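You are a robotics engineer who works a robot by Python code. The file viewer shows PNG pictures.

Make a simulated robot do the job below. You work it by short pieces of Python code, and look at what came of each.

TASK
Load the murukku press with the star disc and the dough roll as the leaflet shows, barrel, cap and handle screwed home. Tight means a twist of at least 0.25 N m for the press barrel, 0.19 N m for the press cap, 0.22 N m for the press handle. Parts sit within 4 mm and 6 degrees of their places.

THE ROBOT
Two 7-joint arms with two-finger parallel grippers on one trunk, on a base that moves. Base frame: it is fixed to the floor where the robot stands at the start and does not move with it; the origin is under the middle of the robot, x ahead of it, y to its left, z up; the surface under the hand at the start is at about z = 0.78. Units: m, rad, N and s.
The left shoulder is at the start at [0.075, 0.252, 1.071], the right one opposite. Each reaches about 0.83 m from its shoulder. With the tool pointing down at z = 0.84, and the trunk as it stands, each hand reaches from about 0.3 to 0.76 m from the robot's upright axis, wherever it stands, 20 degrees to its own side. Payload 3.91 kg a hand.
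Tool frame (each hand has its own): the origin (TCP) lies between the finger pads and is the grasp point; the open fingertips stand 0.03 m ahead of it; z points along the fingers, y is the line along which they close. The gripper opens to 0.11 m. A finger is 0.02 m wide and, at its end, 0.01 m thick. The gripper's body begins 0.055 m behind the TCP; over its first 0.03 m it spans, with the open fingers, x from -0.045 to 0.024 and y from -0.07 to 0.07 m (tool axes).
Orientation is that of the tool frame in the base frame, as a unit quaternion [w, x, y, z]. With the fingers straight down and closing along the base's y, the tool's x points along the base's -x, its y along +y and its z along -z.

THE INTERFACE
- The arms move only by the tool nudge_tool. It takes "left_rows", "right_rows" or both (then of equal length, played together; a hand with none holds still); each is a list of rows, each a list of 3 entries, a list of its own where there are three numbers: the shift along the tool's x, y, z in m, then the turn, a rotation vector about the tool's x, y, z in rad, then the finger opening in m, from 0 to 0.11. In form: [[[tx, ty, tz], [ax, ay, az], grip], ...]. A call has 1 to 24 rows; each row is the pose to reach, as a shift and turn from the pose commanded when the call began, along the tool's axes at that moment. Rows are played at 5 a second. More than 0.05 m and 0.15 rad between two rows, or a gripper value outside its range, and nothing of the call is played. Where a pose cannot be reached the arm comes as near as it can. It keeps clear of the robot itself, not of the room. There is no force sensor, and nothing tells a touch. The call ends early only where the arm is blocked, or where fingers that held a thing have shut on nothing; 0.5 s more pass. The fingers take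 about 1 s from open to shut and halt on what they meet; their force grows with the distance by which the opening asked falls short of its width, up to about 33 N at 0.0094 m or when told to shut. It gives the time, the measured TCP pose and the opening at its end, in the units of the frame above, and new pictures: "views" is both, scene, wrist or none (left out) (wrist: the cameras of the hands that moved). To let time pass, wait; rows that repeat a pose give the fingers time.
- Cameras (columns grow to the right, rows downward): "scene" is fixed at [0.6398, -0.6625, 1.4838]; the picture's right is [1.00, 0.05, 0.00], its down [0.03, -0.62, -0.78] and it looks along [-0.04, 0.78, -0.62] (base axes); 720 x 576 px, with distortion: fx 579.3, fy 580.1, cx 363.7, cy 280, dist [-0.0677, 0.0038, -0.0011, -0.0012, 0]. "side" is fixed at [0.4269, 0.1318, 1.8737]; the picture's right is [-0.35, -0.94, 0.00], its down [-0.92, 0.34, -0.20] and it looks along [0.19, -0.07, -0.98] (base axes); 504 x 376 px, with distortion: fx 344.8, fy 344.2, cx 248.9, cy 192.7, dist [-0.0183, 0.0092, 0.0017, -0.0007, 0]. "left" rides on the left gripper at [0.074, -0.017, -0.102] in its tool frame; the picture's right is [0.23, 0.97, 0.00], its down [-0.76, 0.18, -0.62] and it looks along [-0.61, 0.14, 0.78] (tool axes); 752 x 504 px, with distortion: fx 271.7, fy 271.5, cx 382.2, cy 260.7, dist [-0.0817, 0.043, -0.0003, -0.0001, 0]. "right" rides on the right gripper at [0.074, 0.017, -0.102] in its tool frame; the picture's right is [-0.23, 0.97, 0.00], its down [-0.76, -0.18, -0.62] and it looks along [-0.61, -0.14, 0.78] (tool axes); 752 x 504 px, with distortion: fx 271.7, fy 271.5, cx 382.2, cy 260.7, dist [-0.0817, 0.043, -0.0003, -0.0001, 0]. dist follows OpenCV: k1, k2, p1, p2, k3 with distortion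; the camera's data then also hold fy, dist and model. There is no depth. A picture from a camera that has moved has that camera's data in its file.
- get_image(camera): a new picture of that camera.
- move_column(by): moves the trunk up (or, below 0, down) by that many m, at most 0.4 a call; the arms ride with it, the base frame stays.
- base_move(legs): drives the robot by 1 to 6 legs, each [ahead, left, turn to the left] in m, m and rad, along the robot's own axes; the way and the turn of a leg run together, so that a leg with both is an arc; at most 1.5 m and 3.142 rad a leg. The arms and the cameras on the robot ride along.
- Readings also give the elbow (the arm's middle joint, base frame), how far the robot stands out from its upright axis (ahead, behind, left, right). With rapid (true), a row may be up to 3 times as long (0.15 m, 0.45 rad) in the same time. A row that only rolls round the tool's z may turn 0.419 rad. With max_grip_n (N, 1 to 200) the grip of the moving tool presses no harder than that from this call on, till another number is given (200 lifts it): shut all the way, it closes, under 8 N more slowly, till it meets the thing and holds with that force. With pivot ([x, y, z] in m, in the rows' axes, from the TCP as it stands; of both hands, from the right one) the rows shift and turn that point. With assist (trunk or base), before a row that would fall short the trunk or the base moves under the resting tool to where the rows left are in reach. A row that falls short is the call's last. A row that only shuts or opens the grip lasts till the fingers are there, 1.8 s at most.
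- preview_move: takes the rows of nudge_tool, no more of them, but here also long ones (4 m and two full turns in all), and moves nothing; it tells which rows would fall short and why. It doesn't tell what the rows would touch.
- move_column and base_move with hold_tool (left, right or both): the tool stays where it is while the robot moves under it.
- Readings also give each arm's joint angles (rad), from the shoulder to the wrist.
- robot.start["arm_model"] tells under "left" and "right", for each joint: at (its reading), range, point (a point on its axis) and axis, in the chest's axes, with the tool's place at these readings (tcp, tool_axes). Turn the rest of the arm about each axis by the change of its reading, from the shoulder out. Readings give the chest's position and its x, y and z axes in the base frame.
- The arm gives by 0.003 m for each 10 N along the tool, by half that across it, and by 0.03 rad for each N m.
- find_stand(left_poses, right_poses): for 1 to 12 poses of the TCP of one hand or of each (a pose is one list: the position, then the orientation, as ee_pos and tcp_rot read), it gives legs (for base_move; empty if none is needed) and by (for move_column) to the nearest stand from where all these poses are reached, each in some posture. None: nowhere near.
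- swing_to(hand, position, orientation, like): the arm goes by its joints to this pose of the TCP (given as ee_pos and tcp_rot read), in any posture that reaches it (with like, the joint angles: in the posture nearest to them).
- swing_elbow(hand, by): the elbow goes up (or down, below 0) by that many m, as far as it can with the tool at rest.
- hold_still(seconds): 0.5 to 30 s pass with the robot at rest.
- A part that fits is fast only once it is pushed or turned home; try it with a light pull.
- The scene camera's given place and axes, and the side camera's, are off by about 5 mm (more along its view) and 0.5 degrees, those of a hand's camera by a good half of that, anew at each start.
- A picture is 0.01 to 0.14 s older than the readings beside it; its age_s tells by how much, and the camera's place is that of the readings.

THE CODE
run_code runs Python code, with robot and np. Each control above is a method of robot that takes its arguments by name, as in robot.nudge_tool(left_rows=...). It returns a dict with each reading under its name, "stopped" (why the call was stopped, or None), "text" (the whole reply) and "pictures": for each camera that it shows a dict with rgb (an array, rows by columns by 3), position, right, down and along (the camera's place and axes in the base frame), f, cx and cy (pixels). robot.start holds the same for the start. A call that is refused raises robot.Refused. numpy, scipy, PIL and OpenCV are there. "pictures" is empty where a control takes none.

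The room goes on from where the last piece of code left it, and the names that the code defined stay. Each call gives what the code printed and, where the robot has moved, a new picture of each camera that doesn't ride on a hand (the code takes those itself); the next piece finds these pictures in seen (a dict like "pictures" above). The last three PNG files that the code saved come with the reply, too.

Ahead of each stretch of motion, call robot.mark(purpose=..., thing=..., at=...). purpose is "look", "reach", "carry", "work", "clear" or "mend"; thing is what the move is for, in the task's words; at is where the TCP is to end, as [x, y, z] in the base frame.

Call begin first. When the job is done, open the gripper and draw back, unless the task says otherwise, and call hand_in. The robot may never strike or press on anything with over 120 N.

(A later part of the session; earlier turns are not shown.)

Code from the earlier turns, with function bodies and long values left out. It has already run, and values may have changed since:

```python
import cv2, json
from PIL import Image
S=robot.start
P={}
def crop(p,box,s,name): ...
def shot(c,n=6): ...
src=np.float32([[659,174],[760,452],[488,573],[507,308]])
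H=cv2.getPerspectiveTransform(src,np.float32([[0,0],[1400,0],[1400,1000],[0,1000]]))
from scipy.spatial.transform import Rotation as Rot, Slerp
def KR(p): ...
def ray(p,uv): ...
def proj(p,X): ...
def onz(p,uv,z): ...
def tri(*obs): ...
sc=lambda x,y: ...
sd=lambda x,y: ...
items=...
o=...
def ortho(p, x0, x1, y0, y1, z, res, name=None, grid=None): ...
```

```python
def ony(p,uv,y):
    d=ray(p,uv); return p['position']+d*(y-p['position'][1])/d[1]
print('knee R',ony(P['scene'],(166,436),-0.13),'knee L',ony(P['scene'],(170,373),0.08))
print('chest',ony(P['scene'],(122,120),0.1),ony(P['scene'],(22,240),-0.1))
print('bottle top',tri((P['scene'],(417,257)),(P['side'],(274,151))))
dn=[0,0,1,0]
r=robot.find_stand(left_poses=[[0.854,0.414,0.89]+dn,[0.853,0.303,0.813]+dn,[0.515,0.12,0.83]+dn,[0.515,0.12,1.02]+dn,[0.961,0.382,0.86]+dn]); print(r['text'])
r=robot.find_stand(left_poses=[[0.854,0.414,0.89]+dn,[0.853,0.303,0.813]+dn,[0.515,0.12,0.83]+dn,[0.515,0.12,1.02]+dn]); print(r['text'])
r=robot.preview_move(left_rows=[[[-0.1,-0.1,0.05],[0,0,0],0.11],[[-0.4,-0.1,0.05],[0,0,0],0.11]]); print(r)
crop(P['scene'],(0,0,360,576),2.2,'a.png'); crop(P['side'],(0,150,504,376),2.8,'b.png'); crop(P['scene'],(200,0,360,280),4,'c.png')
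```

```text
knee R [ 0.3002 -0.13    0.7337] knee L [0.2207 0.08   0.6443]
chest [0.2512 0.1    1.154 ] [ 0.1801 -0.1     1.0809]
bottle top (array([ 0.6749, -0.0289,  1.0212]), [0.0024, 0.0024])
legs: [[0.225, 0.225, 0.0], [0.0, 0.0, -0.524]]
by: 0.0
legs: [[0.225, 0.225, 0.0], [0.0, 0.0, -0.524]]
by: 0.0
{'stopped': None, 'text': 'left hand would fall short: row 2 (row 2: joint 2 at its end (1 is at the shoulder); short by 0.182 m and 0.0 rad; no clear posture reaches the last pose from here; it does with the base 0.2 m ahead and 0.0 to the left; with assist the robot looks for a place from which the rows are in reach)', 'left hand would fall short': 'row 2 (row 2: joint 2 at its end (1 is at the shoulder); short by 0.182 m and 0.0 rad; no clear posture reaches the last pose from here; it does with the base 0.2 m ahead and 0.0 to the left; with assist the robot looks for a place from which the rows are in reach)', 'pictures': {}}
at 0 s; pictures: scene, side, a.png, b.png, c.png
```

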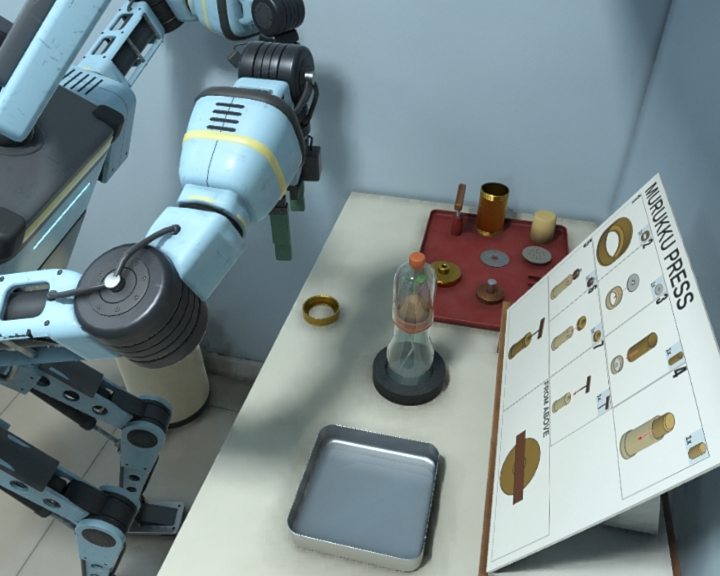

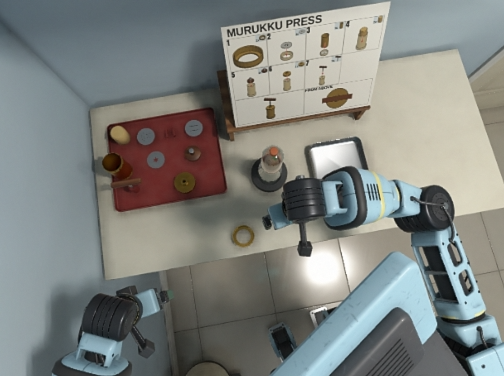

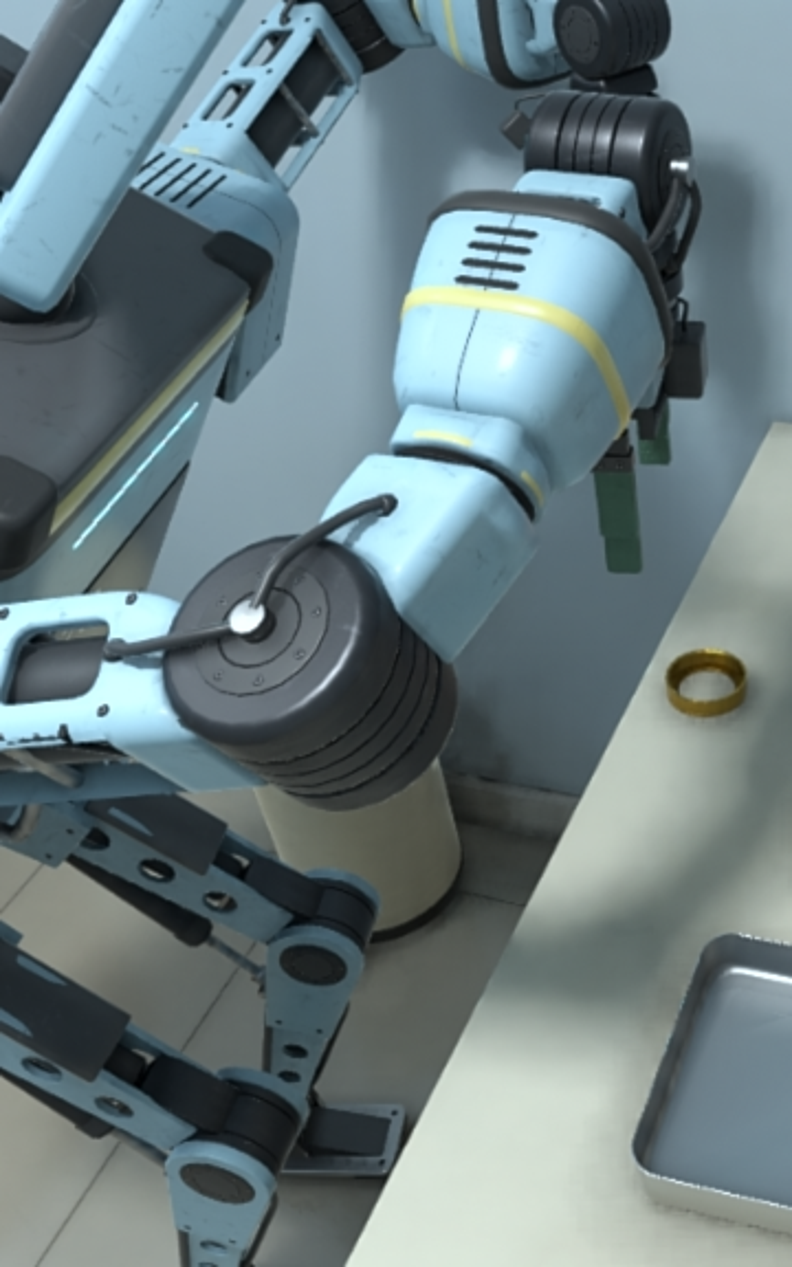

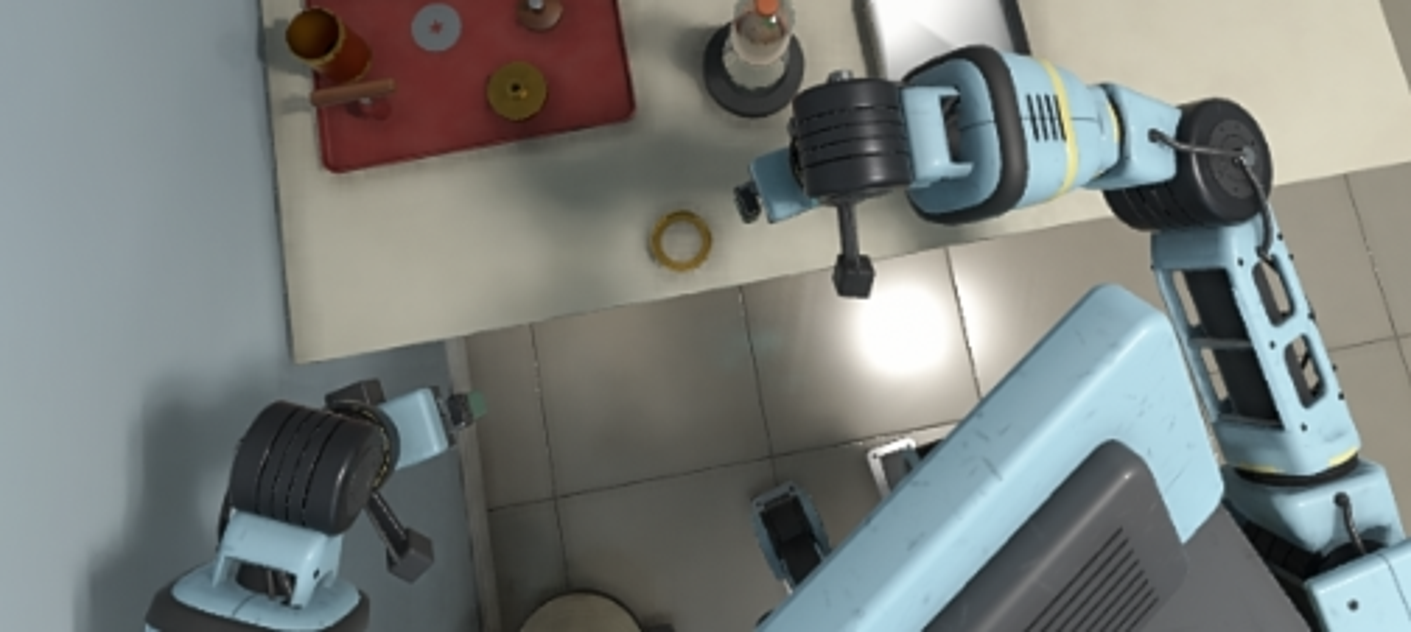

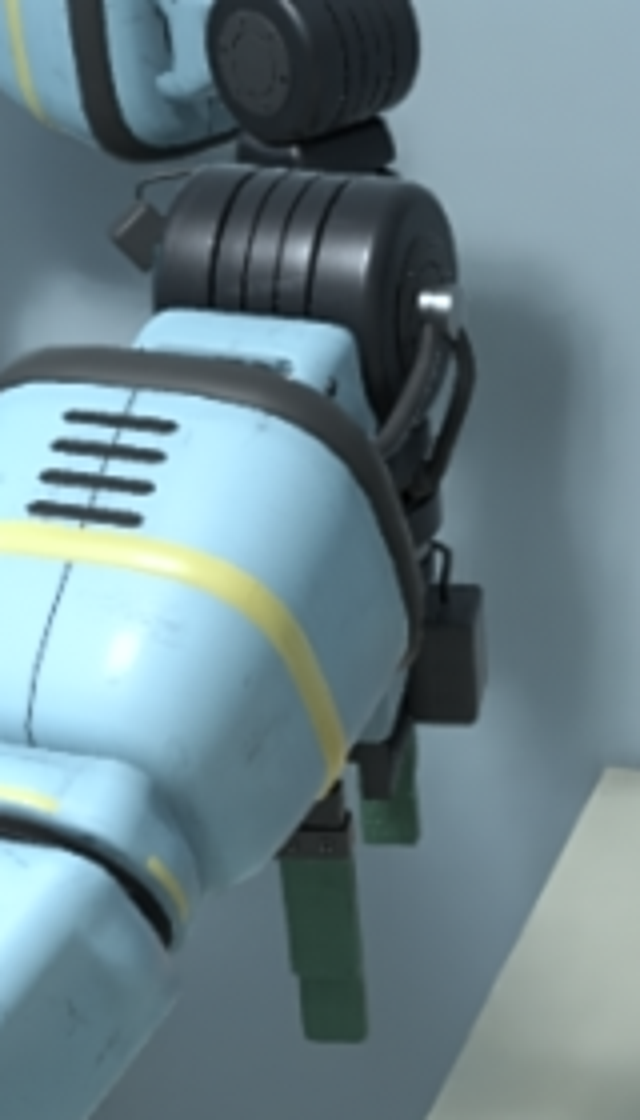

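```python
AM=S['arm_model']
def rv(v): return Rot.from_rotvec(v).as_matrix()
Rz=lambda a: rv([0,0,a]); Ry=lambda a: rv([0,a,0]); Rx=lambda a: rv([a,0,0]); rad=np.radians
D=np.diag([-1.,1,-1])
def ori(yaw,tilt=0): return Rz(rad(yaw))@Ry(-rad(tilt))@D   # tilt: fingers lean out toward heading yaw
def q2R(q): return Rot.from_quat([q[1],q[2],q[3],q[0]]).as_matrix()
def R2q(R):
    q=Rot.from_matrix(R).as_quat(); return [q[3],q[0],q[1],q[2]]
def fk(h,q,ch):
    m=AM[h];R=np.eye(3);t=np.zeros(3);pts=[];axs=[]
    for i in range(7):
        a=np.array(m['axis'][i]);a/=np.linalg.norm(a);p=np.array(m['point'][i])
        pts.append(R@p+t);axs.append(R@a)
        Ri=rv(a*(q[i]-m['at'][i])); t=t+R@(p-Ri@p); R=R@Ri
    cp,cR=ch
    return cR@(R@m['tcp']+t)+cp, cR@R@np.array(m['tool_axes']).T, np.array(pts)@cR.T+cp, np.array(axs)@cR.T
def chest(r): return np.array(r['chest position']),np.array(r['chest axes']).T
def ik(h,q,ch,p,R,it=30):
    q=np.array(q,float);rg=np.array(AM[h]['range'])
    for k in range(it):
        tp,tR,pts,axs=fk(h,q,ch)
        e=np.r_[p-tp,0.3*Rot.from_matrix(R@tR.T).as_rotvec()]
        if np.linalg.norm(e)<1e-4:break
        J=np.r_[np.cross(axs,tp-pts).T,0.3*axs.T]
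        for _ in range(3):
            dq=J.T@np.linalg.solve(J@J.T+1e-4*np.eye(6),e)
            bad=((q+dq<rg[:,0]+.02)&(dq<0))|((q+dq>rg[:,1]-.02)&(dq>0))
            if not bad.any():break
            J[:,bad]=0
        q+=dq*min(1,0.2/(abs(dq).max()+1e-9))
    return q,np.linalg.norm(e),pts
wall=lambda p:0.66-0.175*p[0]-0.985*p[1]
def sim(h,q,ch,wps,verbose=True):
    p0,R0,_,_=fk(h,q,ch)
    for name,p,R in wps:
        p=np.array(p);w=Rot.from_matrix(R@R0.T).as_rotvec();n=int(max(np.linalg.norm(p-p0)/.03,np.linalg.norm(w)/.12))+1;mw=9;me=0
        for s in np.arange(1,n+1)/n:
            q,e,pts=ik(h,q,ch,p0+s*(p-p0),rv(w*s)@R0);mw=min(mw,wall(pts[3]));me=max(me,e)
        if verbose: print('%-8s'%name,np.round(q,2),'elb',np.round(pts[3],2),'wall %.3f err %.3f'%(mw,me))
        p0,R0=p,R
    return q
ch0=chest(S)
print(fk('left',S['left_joint angles'],ch0)[:2])
RG=[0.515,0.12]
wps=[('discup',[.853,.303,.89],ori(0)),('disc',[.853,.303,.812],ori(0)),('up',[.853,.303,.88],ori(0)),('ring',RG+[.83],ori(-30)),('barrel',[.854,.414,.89],ori(20)),('up',[.854,.414,1.02],ori(20)),('ring',RG+[.9],ori(55)),('up',RG+[.96],ori(-60)),('dough',[.953,.381,.85],ori(0,25)),('up',[.93,.36,.98],ori(0,25)),('ring',RG+[.92],ori(-90,25)),('piston',[.829,.182,.835],ori(-20)),('ring',RG+[.9],ori(-20)),('cap',[.743,.236,.815],ori(20)),('ring',RG+[.92],ori(55)),('handle',[.78,.394,.89],ori(80)),('ring',RG+[1.0],ori(55))]
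for Sx,Sy,hd in [(0.28,0.23,-30),(0.28,0.23,-40),(0.28,0.23,-20)]:
    Rb=Rz(rad(hd)); b=np.array([Sx,Sy,0])-Rb@[0.075,0.252,0]; ch=(Rb@ch0[0]+b,Rb@ch0[1]); print('base',b,hd)
    sim('left',S['left_joint angles'],ch,wps)
    sim('right',S['right_joint angles'],ch,[('pre',[.43,.09,.85],ori(20,70)),('hold',[.497,.113,.80],ori(20,70))])
```

```text
(array([0.4281, 0.3935, 1.0414]), array([[-1.    ,  0.0001, -0.0005],
       [ 0.0001,  1.    , -0.001 ],
       [ 0.0005, -0.001 , -1.    ]]))
base [0.089  0.0493 0.    ] -30
discup   [-0.43  2.11  0.55  1.1   2.07 -1.28  0.37] elb [0.56 0.39 1.15] wall 0.135 err 0.000
disc     [-0.63  2.12  0.57  1.07  2.11 -1.12  0.35] elb [0.58 0.38 1.12] wall 0.183 err 0.000
up       [-0.45  2.11  0.55  1.1   2.08 -1.26  0.37] elb [0.57 0.39 1.15] wall 0.182 err 0.000
ring     [-0.28  2.18  0.5   2.49  1.48 -1.    1.33] elb [0.56 0.38 1.19] wall 0.126 err 0.000
barrel   [-0.4   2.02  0.43  0.9   2.14 -1.32  0.43] elb [0.55 0.41 1.14] wall 0.089 err 0.000
up       [-0.21  2.12  0.43  0.75  2.12 -1.6   0.37] elb [0.55 0.4  1.19] wall 0.157 err 0.000
ring     [ 0.04  2.26  0.42  2.46  1.85 -1.    2.61] elb [0.52 0.38 1.25] wall 0.094 err 0.011
up       [ 0.17  2.16  0.54  2.47  1.99 -1.21  0.56] elb [0.5  0.41 1.25] wall 0.166 err 0.011
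dough    [-0.68  2.1   0.59  0.8   2.15 -0.79  0.11] elb [0.58 0.38 1.11] wall 0.095 err 0.000
up       [-0.23  2.07  0.46  1.01  1.96 -1.03  0.27] elb [0.55 0.41 1.18] wall 0.165 err 0.000
ring     [ 0.9   1.45 -0.21  2.47  1.71 -1.33 -0.13] elb [0.48 0.49 1.04] wall 0.082 err 0.028
piston   [ 1.49  0.88 -0.62  1.26  1.05 -1.83  0.3 ] elb [0.57 0.34 0.96] wall 0.086 err 0.009
ring     [ 1.44  1.06 -0.72  2.42  1.57 -1.96  1.4 ] elb [0.55 0.4  0.98] wall 0.158 err 0.020
cap      [ 1.25  1.25 -0.69  1.7   1.33 -1.63  1.21] elb [0.52 0.45 0.99] wall 0.115 err 0.000
ring     [ 1.57  1.1  -0.79  2.44  1.65 -1.94  2.75] elb [0.56 0.4  1.  ] wall 0.116 err 0.013
handle   [ 1.38  1.5  -0.74  1.41  1.51 -1.65  1.81] elb [0.49 0.49 1.06] wall 0.077 err 0.000
ring     [ 1.93  1.11 -0.87  2.42  1.92 -1.98  2.84] elb [0.57 0.39 1.06] wall 0.078 err 0.000
pre      [ 1.92 -0.28 -2.03  2.11 -0.04 -1.53  1.8 ] elb [ 0.35 -0.26  1.  ] wall 0.851 err 0.000
hold     [ 1.86 -0.34 -2.09  1.79 -0.08 -1.29  1.84] elb [ 0.35 -0.23  0.98] wall 0.830 err 0.000
base [0.0606 0.0852 0.    ] -40
discup   [-0.26  1.92  0.45  1.1   1.98 -1.34  0.39] elb [0.56 0.39 1.14] wall 0.142 err 0.000
disc     [-0.5   1.94  0.47  1.07  2.06 -1.15  0.36] elb [0.58 0.38 1.12] wall 0.176 err 0.000
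up       [-0.29  1.92  0.45  1.1   1.98 -1.31  0.39] elb [0.57 0.39 1.14] wall 0.175 err 0.000
ring     [-0.14  1.96  0.36  2.49  1.46 -1.11  1.32] elb [0.56 0.39 1.16] wall 0.108 err 0.000
barrel   [-0.14  1.83  0.3   0.9   1.99 -1.38  0.46] elb [0.55 0.42 1.13] wall 0.101 err 0.000
up       [ 0.02  1.96  0.32  0.75  1.98 -1.65  0.4 ] elb [0.55 0.4  1.17] wall 0.149 err 0.000
ring     [ 1.17  1.22 -0.43  2.46  1.57 -1.93  2.73] elb [0.55 0.4  0.98] wall 0.094 err 0.011
up       [ 1.49  1.26 -0.54  2.47  1.79 -1.98  0.81] elb [0.57 0.4  1.02] wall 0.161 err 0.011
dough    [ 1.45  1.25 -0.63  0.8   1.17 -1.2   0.15] elb [0.56 0.4  1.01] wall 0.094 err 0.000
up       [ 1.67  1.32 -0.61  1.01  1.07 -1.52  0.24] elb [0.56 0.41 1.05] wall 0.158 err 0.000
ring     [ 1.4   1.78 -0.83  2.47  1.8  -1.07 -0.18] elb [0.48 0.5  1.12] wall 0.077 err 0.028
piston   [ 1.52  1.14 -0.82  1.26  1.28 -1.68  0.37] elb [0.58 0.36 1.  ] wall 0.088 err 0.009
ring     [ 1.45  1.32 -0.76  2.42  1.61 -1.8   1.4 ] elb [0.56 0.41 1.02] wall 0.134 err 0.020
cap      [ 1.25  1.5  -0.85  1.7   1.5  -1.43  1.24] elb [0.53 0.45 1.05] wall 0.111 err 0.000
ring     [ 1.48  1.31 -0.72  2.44  1.67 -1.84  2.74] elb [0.56 0.41 1.03] wall 0.111 err 0.013
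handle   [ 1.3   1.74 -0.88  1.41  1.71 -1.46  1.81] elb [0.49 0.49 1.11] wall 0.084 err 0.000
ring     [ 1.86  1.29 -0.8   2.42  1.93 -1.96  2.83] elb [0.57 0.4  1.06] wall 0.084 err 0.000
pre      [ 1.82 -0.22 -1.94  2.02 -0.08 -1.25  1.6 ] elb [ 0.25 -0.28  0.97] wall 0.887 err 0.000
hold     [ 1.74 -0.32 -1.99  1.67 -0.13 -1.02  1.64] elb [ 0.26 -0.24  0.95] wall 0.848 err 0.000
base [0.1233 0.0188 0.    ] -20
discup   [-0.53  2.28  0.63  1.1   2.12 -1.26  0.35] elb [0.57 0.38 1.16] wall 0.115 err 0.000
disc     [-0.7   2.3   0.64  1.07  2.14 -1.11  0.34] elb [0.58 0.37 1.12] wall 0.186 err 0.000
up       [-0.55  2.28  0.63  1.1   2.12 -1.24  0.35] elb [0.57 0.38 1.16] wall 0.185 err 0.000
ring     [-0.34  2.39  0.58  2.49  1.5  -0.9   1.34] elb [0.56 0.36 1.21] wall 0.143 err 0.000
barrel   [-0.52  2.19  0.52  0.9   2.21 -1.29  0.41] elb [0.55 0.41 1.15] wall 0.111 err 0.000
up       [-0.35  2.27  0.53  0.75  2.21 -1.57  0.36] elb [0.55 0.39 1.19] wall 0.162 err 0.000
ring     [-0.01  2.5   0.48  2.46  1.93 -0.84  2.54] elb [0.5  0.35 1.29] wall 0.117 err 0.011
up       [ 0.05  2.3   0.7   2.47  2.03 -1.13  0.52] elb [0.49 0.4  1.27] wall 0.177 err 0.011
dough    [-0.76  2.26  0.7   0.8   2.13 -0.8   0.11] elb [0.58 0.38 1.11] wall 0.113 err 0.000
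up       [-0.38  2.23  0.61  1.01  2.01 -1.    0.26] elb [0.55 0.4  1.18] wall 0.168 err 0.000
ring     [ 0.1   2.01  0.4   2.47  1.93 -0.8  -0.28] elb [0.47 0.48 1.2 ] wall 0.069 err 0.028
piston   [-0.55  2.53  0.47  1.26  2.29 -1.    0.22] elb [0.59 0.31 1.17] wall 0.116 err 0.009
ring     [-0.    2.55  0.46  2.42  2.   -0.81  1.16] elb [0.5  0.34 1.3 ] wall 0.238 err 0.020
cap      [-0.33  2.36  0.27  1.7   2.09 -0.82  1.09] elb [0.55 0.38 1.2 ] wall 0.194 err 0.000
ring     [ 0.09  2.55  0.45  2.44  2.07 -0.82  2.43] elb [0.48 0.34 1.31] wall 0.197 err 0.013
handle   [-0.09  2.12  0.14  1.42  2.14 -1.13  1.68] elb [0.5  0.45 1.2 ] wall 0.126 err 0.000
ring     [ 0.33  2.49  0.5   2.42  2.32 -1.02  2.29] elb [0.43 0.38 1.33] wall 0.125 err 0.000
pre      [ 1.85 -0.31 -2.05  2.18 -0.03 -1.81  1.84] elb [ 0.43 -0.22  0.98] wall 0.806 err 0.000
hold     [ 1.82 -0.32 -2.1   1.89 -0.07 -1.54  1.88] elb [ 0.42 -0.22  0.97] wall 0.806 err 0.000
at 0 s; pictures: none, as the robot has not moved
```

```python
c4=lambda x,y:(200+x/4-.5,y/4-.5)
T=np.array(S['right_ee_pos'])
for n,uv,y in [('tip',(335,1040),-.062),('step',(328,977),-.065),('fbase',(316,857),-.07),('boxlow',(476,722),-.015),('boxtop',(460,612),-.015)]: print(n,ony(P['scene'],c4(*uv),y)-T)
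wps=[('discup',[.853,.303,.89],ori(0)),('disc',[.853,.303,.812],ori(0)),('up',[.853,.303,.88],ori(0)),('ring',RG+[.83],ori(-50)),('barrel',[.854,.414,.89],ori(20)),('up',[.85,.40,.95],ori(20)),('ring',RG+[.9],ori(65)),('up',RG+[.96],ori(-60)),('dough',[.953,.381,.85],ori(10,25)),('up',[.93,.36,.95],ori(10,25)),('ring',RG+[.92],ori(70,25)),('piston',[.829,.182,.835],ori(0)),('ring',RG+[.9],ori(-20)),('cap',[.743,.236,.815],ori(20)),('ring',RG+[.92],ori(65)),('handle',[.78,.394,.89],ori(80)),('ring',RG+[1.0],ori(65))]
for Sx,Sy,hd in [(0.26,0.24,-25),(0.26,0.24,-30)]:
    Rb=Rz(rad(hd)); b=np.array([Sx,Sy,0])-Rb@[0.075,0.252,0]; ch=(Rb@ch0[0]+b,Rb@ch0[1]); print('base',b,hd)
    sim('left',S['left_joint angles'],ch,wps)
    for psi in (20,35,50):
        d=np.array([np.cos(rad(psi)),np.sin(rad(psi))])
        sim('right',S['right_joint angles'],ch,[('pre',[*(RG-0.09*d),.85],ori(psi,68)),('hold',[*(RG-0.018*d),.80],ori(psi,68))])
```

```text
tip [ 0.0033 -0.0627 -0.0309]
step [ 0.0039 -0.0657 -0.0038]
fbase [ 0.0053 -0.0707  0.044 ]
boxlow [ 0.0485 -0.0157  0.0612]
boxtop [ 0.0453 -0.0157  0.0991]
base [0.0855 0.0433 0.    ] -25
discup   [-0.57  2.27  0.63  0.96  2.16 -1.29  0.3 ] elb [0.56 0.37 1.15] wall 0.120 err 0.000
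disc     [-0.75  2.28  0.65  0.93  2.19 -1.15  0.28] elb [0.57 0.36 1.11] wall 0.200 err 0.000
up       [-0.59  2.27  0.63  0.96  2.16 -1.27  0.3 ] elb [0.56 0.37 1.14] wall 0.199 err 0.000
ring     [-0.34  2.31  0.56  2.41  1.54 -0.94  0.92] elb [0.54 0.37 1.2 ] wall 0.144 err 0.000
barrel   [-0.59  2.19  0.54  0.74  2.24 -1.34  0.36] elb [0.55 0.39 1.13] wall 0.110 err 0.000
up       [-0.44  2.2   0.52  0.79  2.21 -1.44  0.41] elb [0.54 0.39 1.16] wall 0.175 err 0.000
ring     [ 0.01  2.42  0.43  2.43  1.89 -0.88  2.73] elb [0.49 0.36 1.28] wall 0.120 err 0.000
up       [-0.04  2.19  0.76  2.39  1.97 -1.25  0.54] elb [0.49 0.42 1.23] wall 0.164 err 0.000
dough    [-0.85  2.28  0.77  0.62  2.08 -0.87  0.29] elb [0.57 0.36 1.09] wall 0.108 err 0.000
up       [-0.5   2.21  0.65  0.91  1.92 -1.01  0.47] elb [0.55 0.39 1.16] wall 0.181 err 0.000
ring     [-0.18  2.51  0.73  2.33  1.89 -1.38  2.94] elb [0.52 0.32 1.27] wall 0.150 err 0.024
piston   [-0.74  2.36  0.85  1.13  2.   -1.2   0.63] elb [0.58 0.33 1.12] wall 0.196 err 0.000
ring     [-0.27  2.16  0.79  2.43  1.75 -1.2   1.34] elb [0.52 0.41 1.19] wall 0.157 err 0.000
cap      [-0.53  2.09  0.67  1.61  1.81 -1.11  1.18] elb [0.53 0.42 1.14] wall 0.134 err 0.000
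ring     [-0.16  2.19  0.74  2.42  1.84 -1.19  2.79] elb [0.51 0.41 1.22] wall 0.136 err 0.000
handle   [-0.26  1.9   0.55  1.33  1.87 -1.35  1.76] elb [0.49 0.48 1.14] wall 0.084 err 0.000
ring     [ 0.04  2.19  0.81  2.35  2.09 -1.34  2.68] elb [0.48 0.42 1.25] wall 0.084 err 0.000
pre      [ 1.94 -0.25 -2.02  2.14  0.03 -1.59  1.83] elb [ 0.37 -0.25  1.  ] wall 0.840 err 0.000
hold     [ 1.88 -0.3  -2.07  1.81 -0.02 -1.34  1.85] elb [ 0.37 -0.23  0.98] wall 0.823 err 0.000
pre      [ 1.74  0.06 -1.86  2.2  -0.08 -1.18  1.42] elb [ 0.33 -0.34  0.94] wall 0.936 err 0.000
hold     [ 1.68 -0.07 -1.88  1.86 -0.12 -0.98  1.45] elb [ 0.34 -0.3   0.92] wall 0.892 err 0.000
pre      [ 1.58  0.25 -1.64  2.15  0.19 -0.75  0.91] elb [ 0.28 -0.39  0.9 ] wall 0.968 err 0.000
hold     [ 1.51  0.06 -1.66  1.82  0.14 -0.62  0.89] elb [ 0.3  -0.32  0.88] wall 0.926 err 0.000
base [0.069  0.0593 0.    ] -30
discup   [-0.53  2.18  0.59  0.96  2.14 -1.3   0.31] elb [0.56 0.37 1.15] wall 0.131 err 0.000
disc     [-0.72  2.2   0.62  0.92  2.18 -1.15  0.28] elb [0.57 0.36 1.11] wall 0.199 err 0.000
up       [-0.55  2.18  0.59  0.96  2.14 -1.28  0.31] elb [0.56 0.37 1.14] wall 0.198 err 0.000
ring     [-0.3   2.21  0.52  2.41  1.53 -0.99  0.92] elb [0.54 0.38 1.19] wall 0.136 err 0.000
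barrel   [-0.54  2.1   0.5   0.74  2.22 -1.34  0.37] elb [0.55 0.4  1.13] wall 0.100 err 0.000
up       [-0.38  2.12  0.48  0.78  2.17 -1.45  0.42] elb [0.54 0.4  1.16] wall 0.173 err 0.000
ring     [ 0.02  2.28  0.42  2.43  1.84 -0.98  2.77] elb [0.5  0.38 1.25] wall 0.108 err 0.000
up       [ 0.01  2.11  0.71  2.39  1.95 -1.31  0.57] elb [0.5  0.42 1.22] wall 0.158 err 0.000
dough    [-0.83  2.19  0.73  0.61  2.1  -0.87  0.28] elb [0.57 0.36 1.09] wall 0.101 err 0.000
up       [-0.44  2.13  0.6   0.91  1.9  -1.01  0.47] elb [0.55 0.39 1.16] wall 0.181 err 0.000
ring     [-0.11  2.47  0.62  2.33  1.9  -1.35  2.94] elb [0.52 0.31 1.27] wall 0.143 err 0.023
piston   [-0.69  2.29  0.76  1.13  2.03 -1.19  0.62] elb [0.58 0.33 1.13] wall 0.199 err 0.000
ring     [-0.18  2.09  0.68  2.43  1.75 -1.21  1.34] elb [0.52 0.41 1.19] wall 0.157 err 0.000
cap      [-0.44  2.01  0.57  1.61  1.82 -1.1   1.18] elb [0.53 0.42 1.14] wall 0.133 err 0.000
ring     [-0.07  2.13  0.63  2.42  1.83 -1.2   2.79] elb [0.51 0.41 1.21] wall 0.134 err 0.000
handle   [-0.08  1.81  0.4   1.32  1.83 -1.38  1.77] elb [0.49 0.48 1.13] wall 0.080 err 0.000
ring     [ 0.15  2.15  0.68  2.35  2.09 -1.34  2.68] elb [0.48 0.42 1.24] wall 0.081 err 0.000
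pre      [ 1.9  -0.22 -1.98  2.09 -0.01 -1.45  1.72] elb [ 0.32 -0.27  0.99] wall 0.865 err 0.000
hold     [ 1.83 -0.29 -2.02  1.75 -0.05 -1.21  1.75] elb [ 0.32 -0.24  0.97] wall 0.839 err 0.000
pre      [ 1.7   0.06 -1.8   2.12 -0.02 -1.03  1.3 ] elb [ 0.27 -0.34  0.93] wall 0.947 err 0.000
hold     [ 1.63 -0.09 -1.82  1.77 -0.07 -0.84  1.32] elb [ 0.29 -0.29  0.91] wall 0.895 err 0.000
pre      [ 1.59  0.2  -1.6   2.05  0.35 -0.65  0.75] elb [ 0.24 -0.37  0.9 ] wall 0.981 err 0.000
hold     [ 1.51  0.   -1.64  1.72  0.3  -0.53  0.72] elb [ 0.26 -0.31  0.88] wall 0.918 err 0.000
at 0 s; pictures: none, as the robot has not moved
```

```python
robot.mark(purpose='reach',thing='star disc',at=[0.853,0.303,0.812])
st=robot.base_move(legs=[[0.053,0.077,-0.524]]); print(st['text'])
L=shot('left');crop(L,(0,0,752,504),1.6,'a.png'); L1=L
Rr=shot('right');crop(Rr,(0,0,752,504),1.6,'b.png'); R1=Rr
print(fk('left',st['left_joint angles'],chest(st))[2][[1,3,5]])
```

```text
time_s: 2.2
left_ee_pos: [0.6419, 0.1734, 1.0404]
left_tcp_rot: [0.001, 0.27, 0.963, 0.001]
left_finger_gap: 0.11
left_joint angles: [0.175, 2.026, 0.607, 1.941, 2.032, -1.585, 0.593]
left_elbow: [0.4909, 0.4411, 1.2128]
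right_ee_pos: [0.4982, -0.1989, 1.0656]
right_tcp_rot: [0.0, 0.27, 0.963, 0.0]
right_finger_gap: 0.1101
right_joint angles: [2.244, 0.11, -1.157, 1.41, 1.628, -2.011, 1.337]
right_elbow: [0.2799, -0.373, 1.1233]
trunk travel left (down, up): [-0.335, 0.179]
robot x, y, heading: [0.0725, 0.0591, -0.546]
stands out: [0.544, 0.309, 0.622, 0.334]
chest position: [0.1203, 0.0298, 1.0827]
chest axes: [[0.726, -0.4438, -0.5253], [0.5215, 0.8533, 0.0], [0.4482, -0.2739, 0.8509]]
[[0.2662 0.236  1.0722]
 [0.4887 0.4416 1.2133]
 [0.6409 0.1736 1.2307]]
at 2 s; pictures: scene, side, a.png, b.png
```

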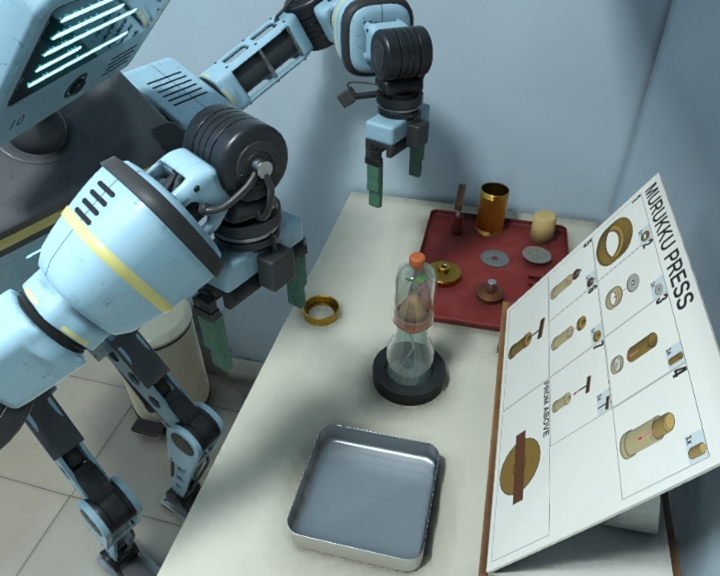

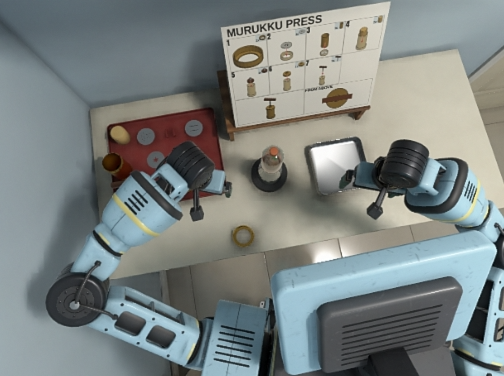

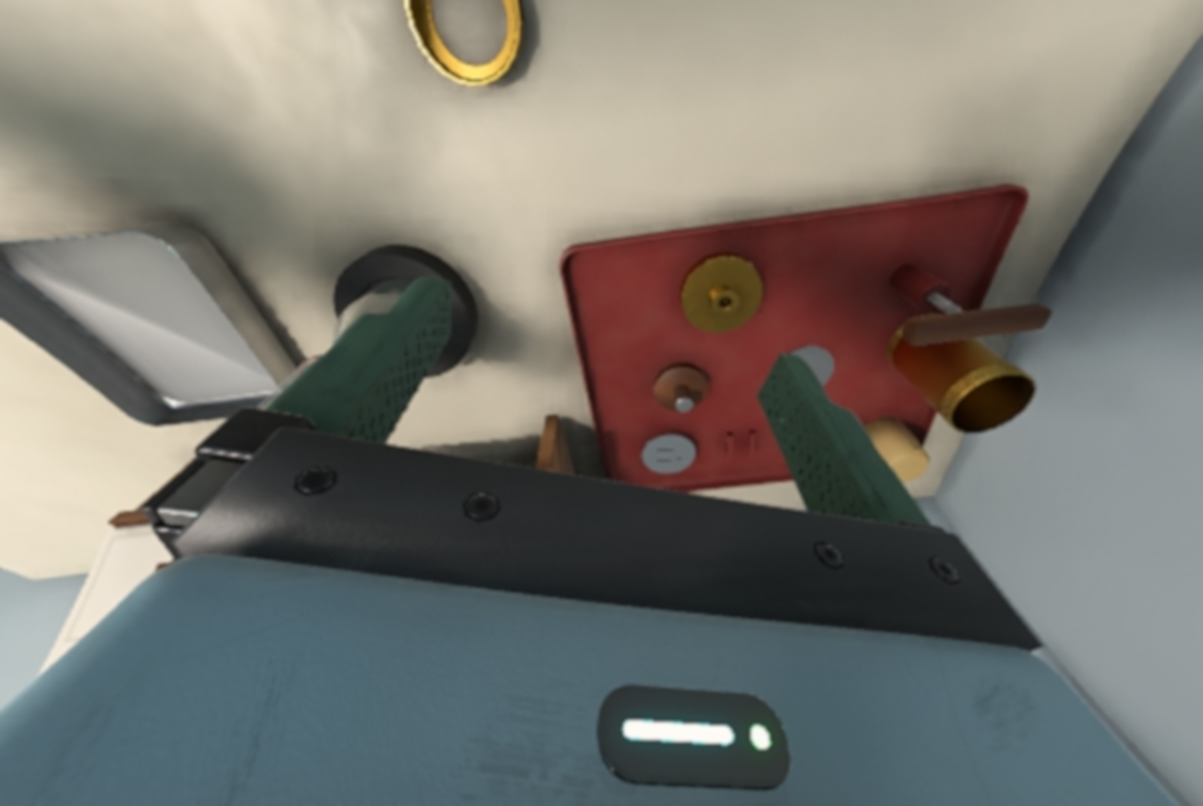

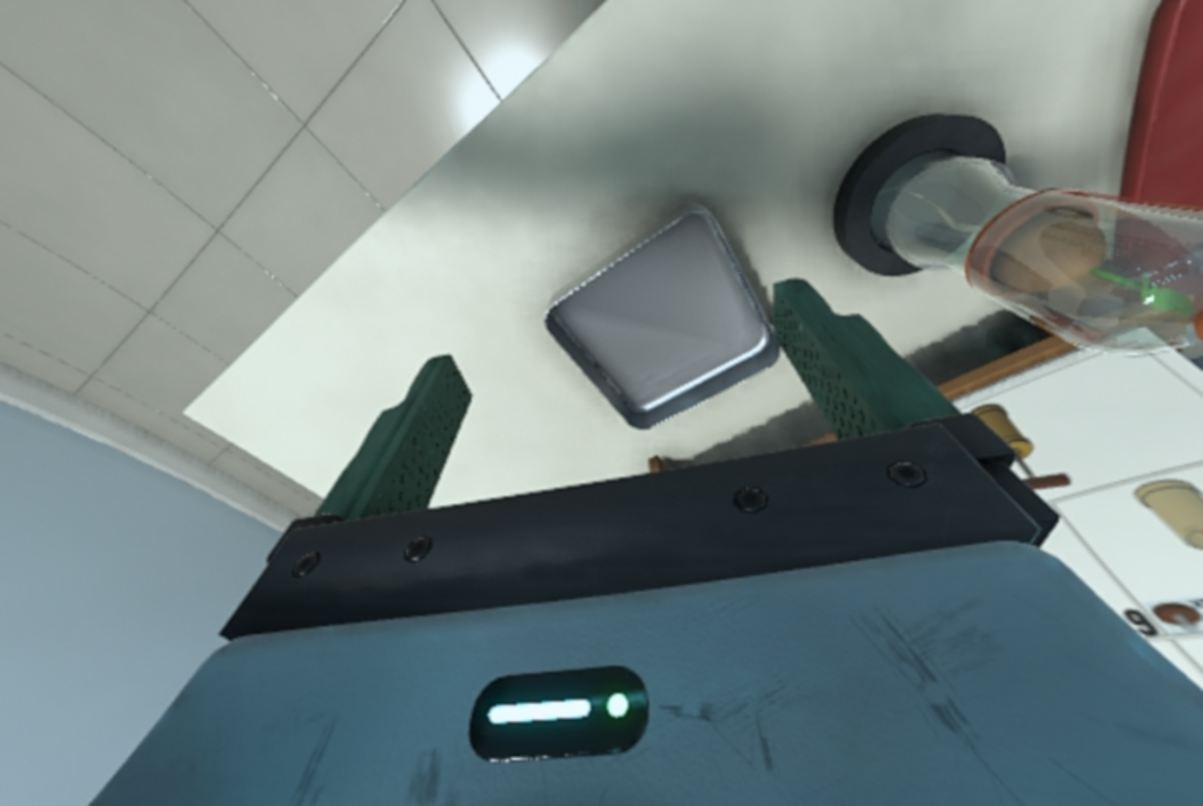

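```python
from scipy.interpolate import PchipInterpolator, CubicSpline
def meas(h,r=None):
    r=r or st; return np.array(r[h+'_ee_pos']),q2R(r[h+'_tcp_rot'])
cmd={h:[*meas(h),0.11] for h in ('left','right')}
def yt(R):
    # yaw (deg) from the closing axis, and the tool's z
    y=R[:,1]; return round(float(np.degrees(np.arctan2(-y[0],y[1]))),2),np.round(R[:,2],4)
# state per hand: x,y,z,yaw,tilt,grip
cur={h:np.r_[cmd[h][0],yt(cmd[h][1])[0],0,0.11] for h in cmd}
def curve(h,wps,v=0.04,w=0.12):
    W=np.array([cur[h]]+[np.array(x,float) for x in wps]); d=np.diff(W,axis=0)
    c=np.maximum.reduce([np.linalg.norm(d[:,:3],axis=1)/v,rad(np.hypot(d[:,3],d[:,4]))/w,np.full(len(d),.3)])
    s=np.r_[0,np.cumsum(c)]; return PchipInterpolator(s/s[-1],W),s[-1]
def ease(n):
    k=np.minimum(np.minimum(np.arange(1,n+1),np.arange(n,0,-1))/2.5,1); return np.cumsum(k)/k.sum()
def torows(h,X):
    p0,R0,_=cmd[h]; rows=[]; prev=np.zeros(3)
    for x in X:
        w=Rot.from_matrix(R0.T@ori(x[3],x[4])).as_rotvec(); a=np.linalg.norm(w)
        if a>1e-6: w=min([w*(a+2*np.pi*k)/a for k in (-1,0,1)],key=lambda u:np.linalg.norm(u-prev))
        prev=w; rows.append([(R0.T@(x[:3]-p0)).tolist(),w.tolist(),float(np.clip(x[5],0,.11))])
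    return rows
def okstep(h,X,wl=0.147):
    Y=np.vstack([cur[h],X])
    return np.linalg.norm(np.diff(Y[:,:3],axis=0),axis=1).max()<0.049 and max(Rot.from_matrix(ori(*a[3:5]).T@ori(*b[3:5])).magnitude() for a,b in zip(Y,Y[1:]))<wl
def plan(left=None,right=None,v=0.04,w=0.12,wl=0.147):
    C={h:curve(h,x,v,w) for h,x in (('left',left),('right',right)) if x is not None}
    n=max(1,int(np.ceil(max(c[1] for c in C.values()))))
    while True:
        X={h:C[h][0](ease(n)) for h in C}
        if all(okstep(h,X[h],wl) for h in X): return X
        n+=1
def report(hs=('left','right')):
    print('t',st['time_s'],'stopped',st['stopped'])
    for h in hs:
        p,R=meas(h); print(h,p,'dp',p-cmd[h][0],'dR',Rot.from_matrix(R@cmd[h][1].T).as_rotvec(),'gap',st[h+'_finger_gap'],'q',st[h+'_joint angles'],'elb',st[h+'_elbow'],'wall %.3f'%wall(st[h+'_elbow']))
def prev(X):
    print(len(next(iter(X.values()))),'rows:',robot.preview_move(**{h+'_rows':torows(h,X[h]) for h in X})['text'])
def play(X,**kw):
    global st
    st=robot.nudge_tool(**{h+'_rows':torows(h,X[h]) for h in X},**kw)
    for h in X:
        cur[h]=np.array(X[h][-1]); cmd[h]=[cur[h][:3].copy(),ori(*cur[h][3:5]),cur[h][5]]
    report(list(X))
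    extra=[k for k in st if k not in S]
    if st['stopped'] or extra: print({k:st[k] for k in extra})
def go(left=None,right=None,v=0.04,w=0.12,wl=0.147,**kw): play(plan(left,right,v,w,wl),**kw)
PSI=35; dH=np.array([np.cos(rad(PSI)),np.sin(rad(PSI))]); RG=np.array([0.513,0.121])
X=plan(left=[[.80,.275,.94,-28,0,.09],[.849,.302,.87,-28,0,.08]],right=[[.45,-.02,.93,10,40,.10],[*(RG-0.075*dH),.845,PSI,65,.095]],w=0.14)
prev(X)
for h in X: 
    sim(h,st[h+'_joint angles'],chest(st),[(str(i),x[:3],ori(*x[3:5])) for i,x in enumerate(X[h])][2::3])
```

```text
13 rows: every row is in reach
2        [ 0.12  1.99  0.57  1.79  1.96 -1.58  0.45] elb [0.49 0.44 1.2 ] wall 0.135 err 0.000
5        [-0.02  1.99  0.54  1.57  1.92 -1.5   0.26] elb [0.51 0.44 1.18] wall 0.136 err 0.000
8        [-0.22  2.03  0.55  1.33  1.96 -1.39  0.07] elb [0.53 0.42 1.17] wall 0.145 err 0.000
11       [-0.48  2.1   0.59  1.07  2.06 -1.28 -0.11] elb [0.56 0.38 1.14] wall 0.165 err 0.000
2        [ 2.18  0.11 -1.22  1.74  1.47 -1.88  1.37] elb [ 0.28 -0.37  1.1 ] wall 0.978 err 0.000
5        [ 2.11  0.06 -1.37  2.05  1.13 -1.68  1.38] elb [ 0.29 -0.36  1.07] wall 0.962 err 0.000
8        [ 1.99  0.   -1.6   2.16  0.65 -1.42  1.36] elb [ 0.3  -0.34  1.03] wall 0.943 err 0.000
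11       [ 1.82 -0.02 -1.81  2.08  0.14 -1.07  1.35] elb [ 0.29 -0.33  0.97] wall 0.933 err 0.000
at 2 s; pictures: scene, side
```

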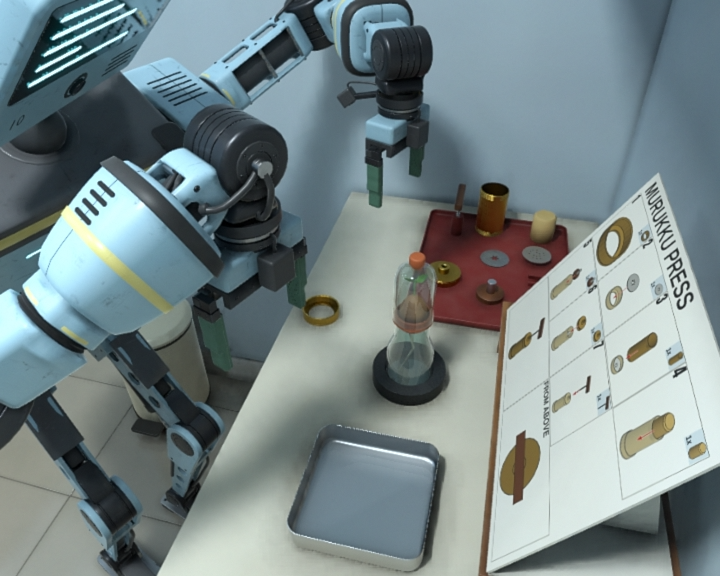

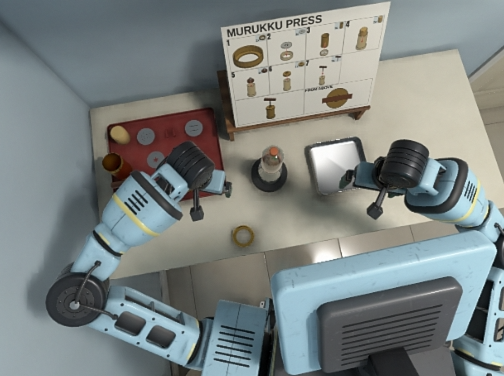

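```python
robot.mark(purpose='reach',thing='star disc',at=[0.849,0.302,0.87])
play(X)
LOG={}
def snap(tag,cams=('left','right','scene','side'),n=6):
    d={c:shot(c,n) for c in cams}; r=robot.get_image(camera='side'); d['st']={k:v for k,v in (r if 'left_ee_pos' in r else st).items() if k!='pictures'}; d['cur']={h:cur[h].copy() for h in cur}; LOG[tag]=d; return d
V=snap('predisc'); print(V['st']['text'])
crop(V['left'],(0,0,752,504),1.6,'a.png');crop(V['right'],(0,0,752,504),1.6,'b.png')
```

```text
t 5.3 stopped None
left [0.848  0.3011 0.8693] dp [-0.001  -0.0009 -0.0007] dR [-0.001   0.0044 -0.0022] gap 0.0799 q [-0.518, 2.114, 0.595, 1.045, 2.079, -1.264, -0.131] elb [0.5584, 0.3812, 1.1406] wall 0.187
right [0.4503 0.0805 0.8438] dp [-0.0013  0.0025 -0.0012] dR [-0.0023  0.0008 -0.0028] gap 0.0963 q [1.934, -0.07, -1.936, 2.059, 0.049, -1.009, 1.548] elb [0.3066, -0.3179, 0.9996] wall 0.919
{"left joints allow a turn about the tool's z of": [2.793, -3.316], "right joints allow a turn about the tool's z of": [2.967, -0.698]}
time_s: 5.3
left_ee_pos: [0.848, 0.3011, 0.8693]
left_tcp_rot: [-0.002, 0.243, 0.97, -0.001]
left_finger_gap: 0.0799
left_joint angles: [-0.518, 2.114, 0.595, 1.045, 2.079, -1.264, -0.131]
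left_elbow: [0.5584, 0.3812, 1.1406]
right_ee_pos: [0.4503, 0.0805, 0.8438]
right_tcp_rot: [0.512, -0.253, 0.805, 0.16]
right_finger_gap: 0.0963
right_joint angles: [1.934, -0.07, -1.936, 2.059, 0.049, -1.009, 1.548]
right_elbow: [0.3066, -0.3179, 0.9996]
left joints allow a turn about the tool's z of: [2.793, -3.316]
right joints allow a turn about the tool's z of: [2.967, -0.698]
trunk travel left (down, up): [-0.335, 0.179]
robot x, y, heading: [0.0727, 0.0593, -0.548]
stands out: [0.583, 0.31, 0.667, 0.311]
chest position: [0.1203, 0.03, 1.0829]
chest axes: [[0.7261, -0.4441, -0.525], [0.5218, 0.8531, 0.0], [0.4479, -0.2739, 0.8511]]
at 5 s; pictures: scene, side, a.png, b.png
```

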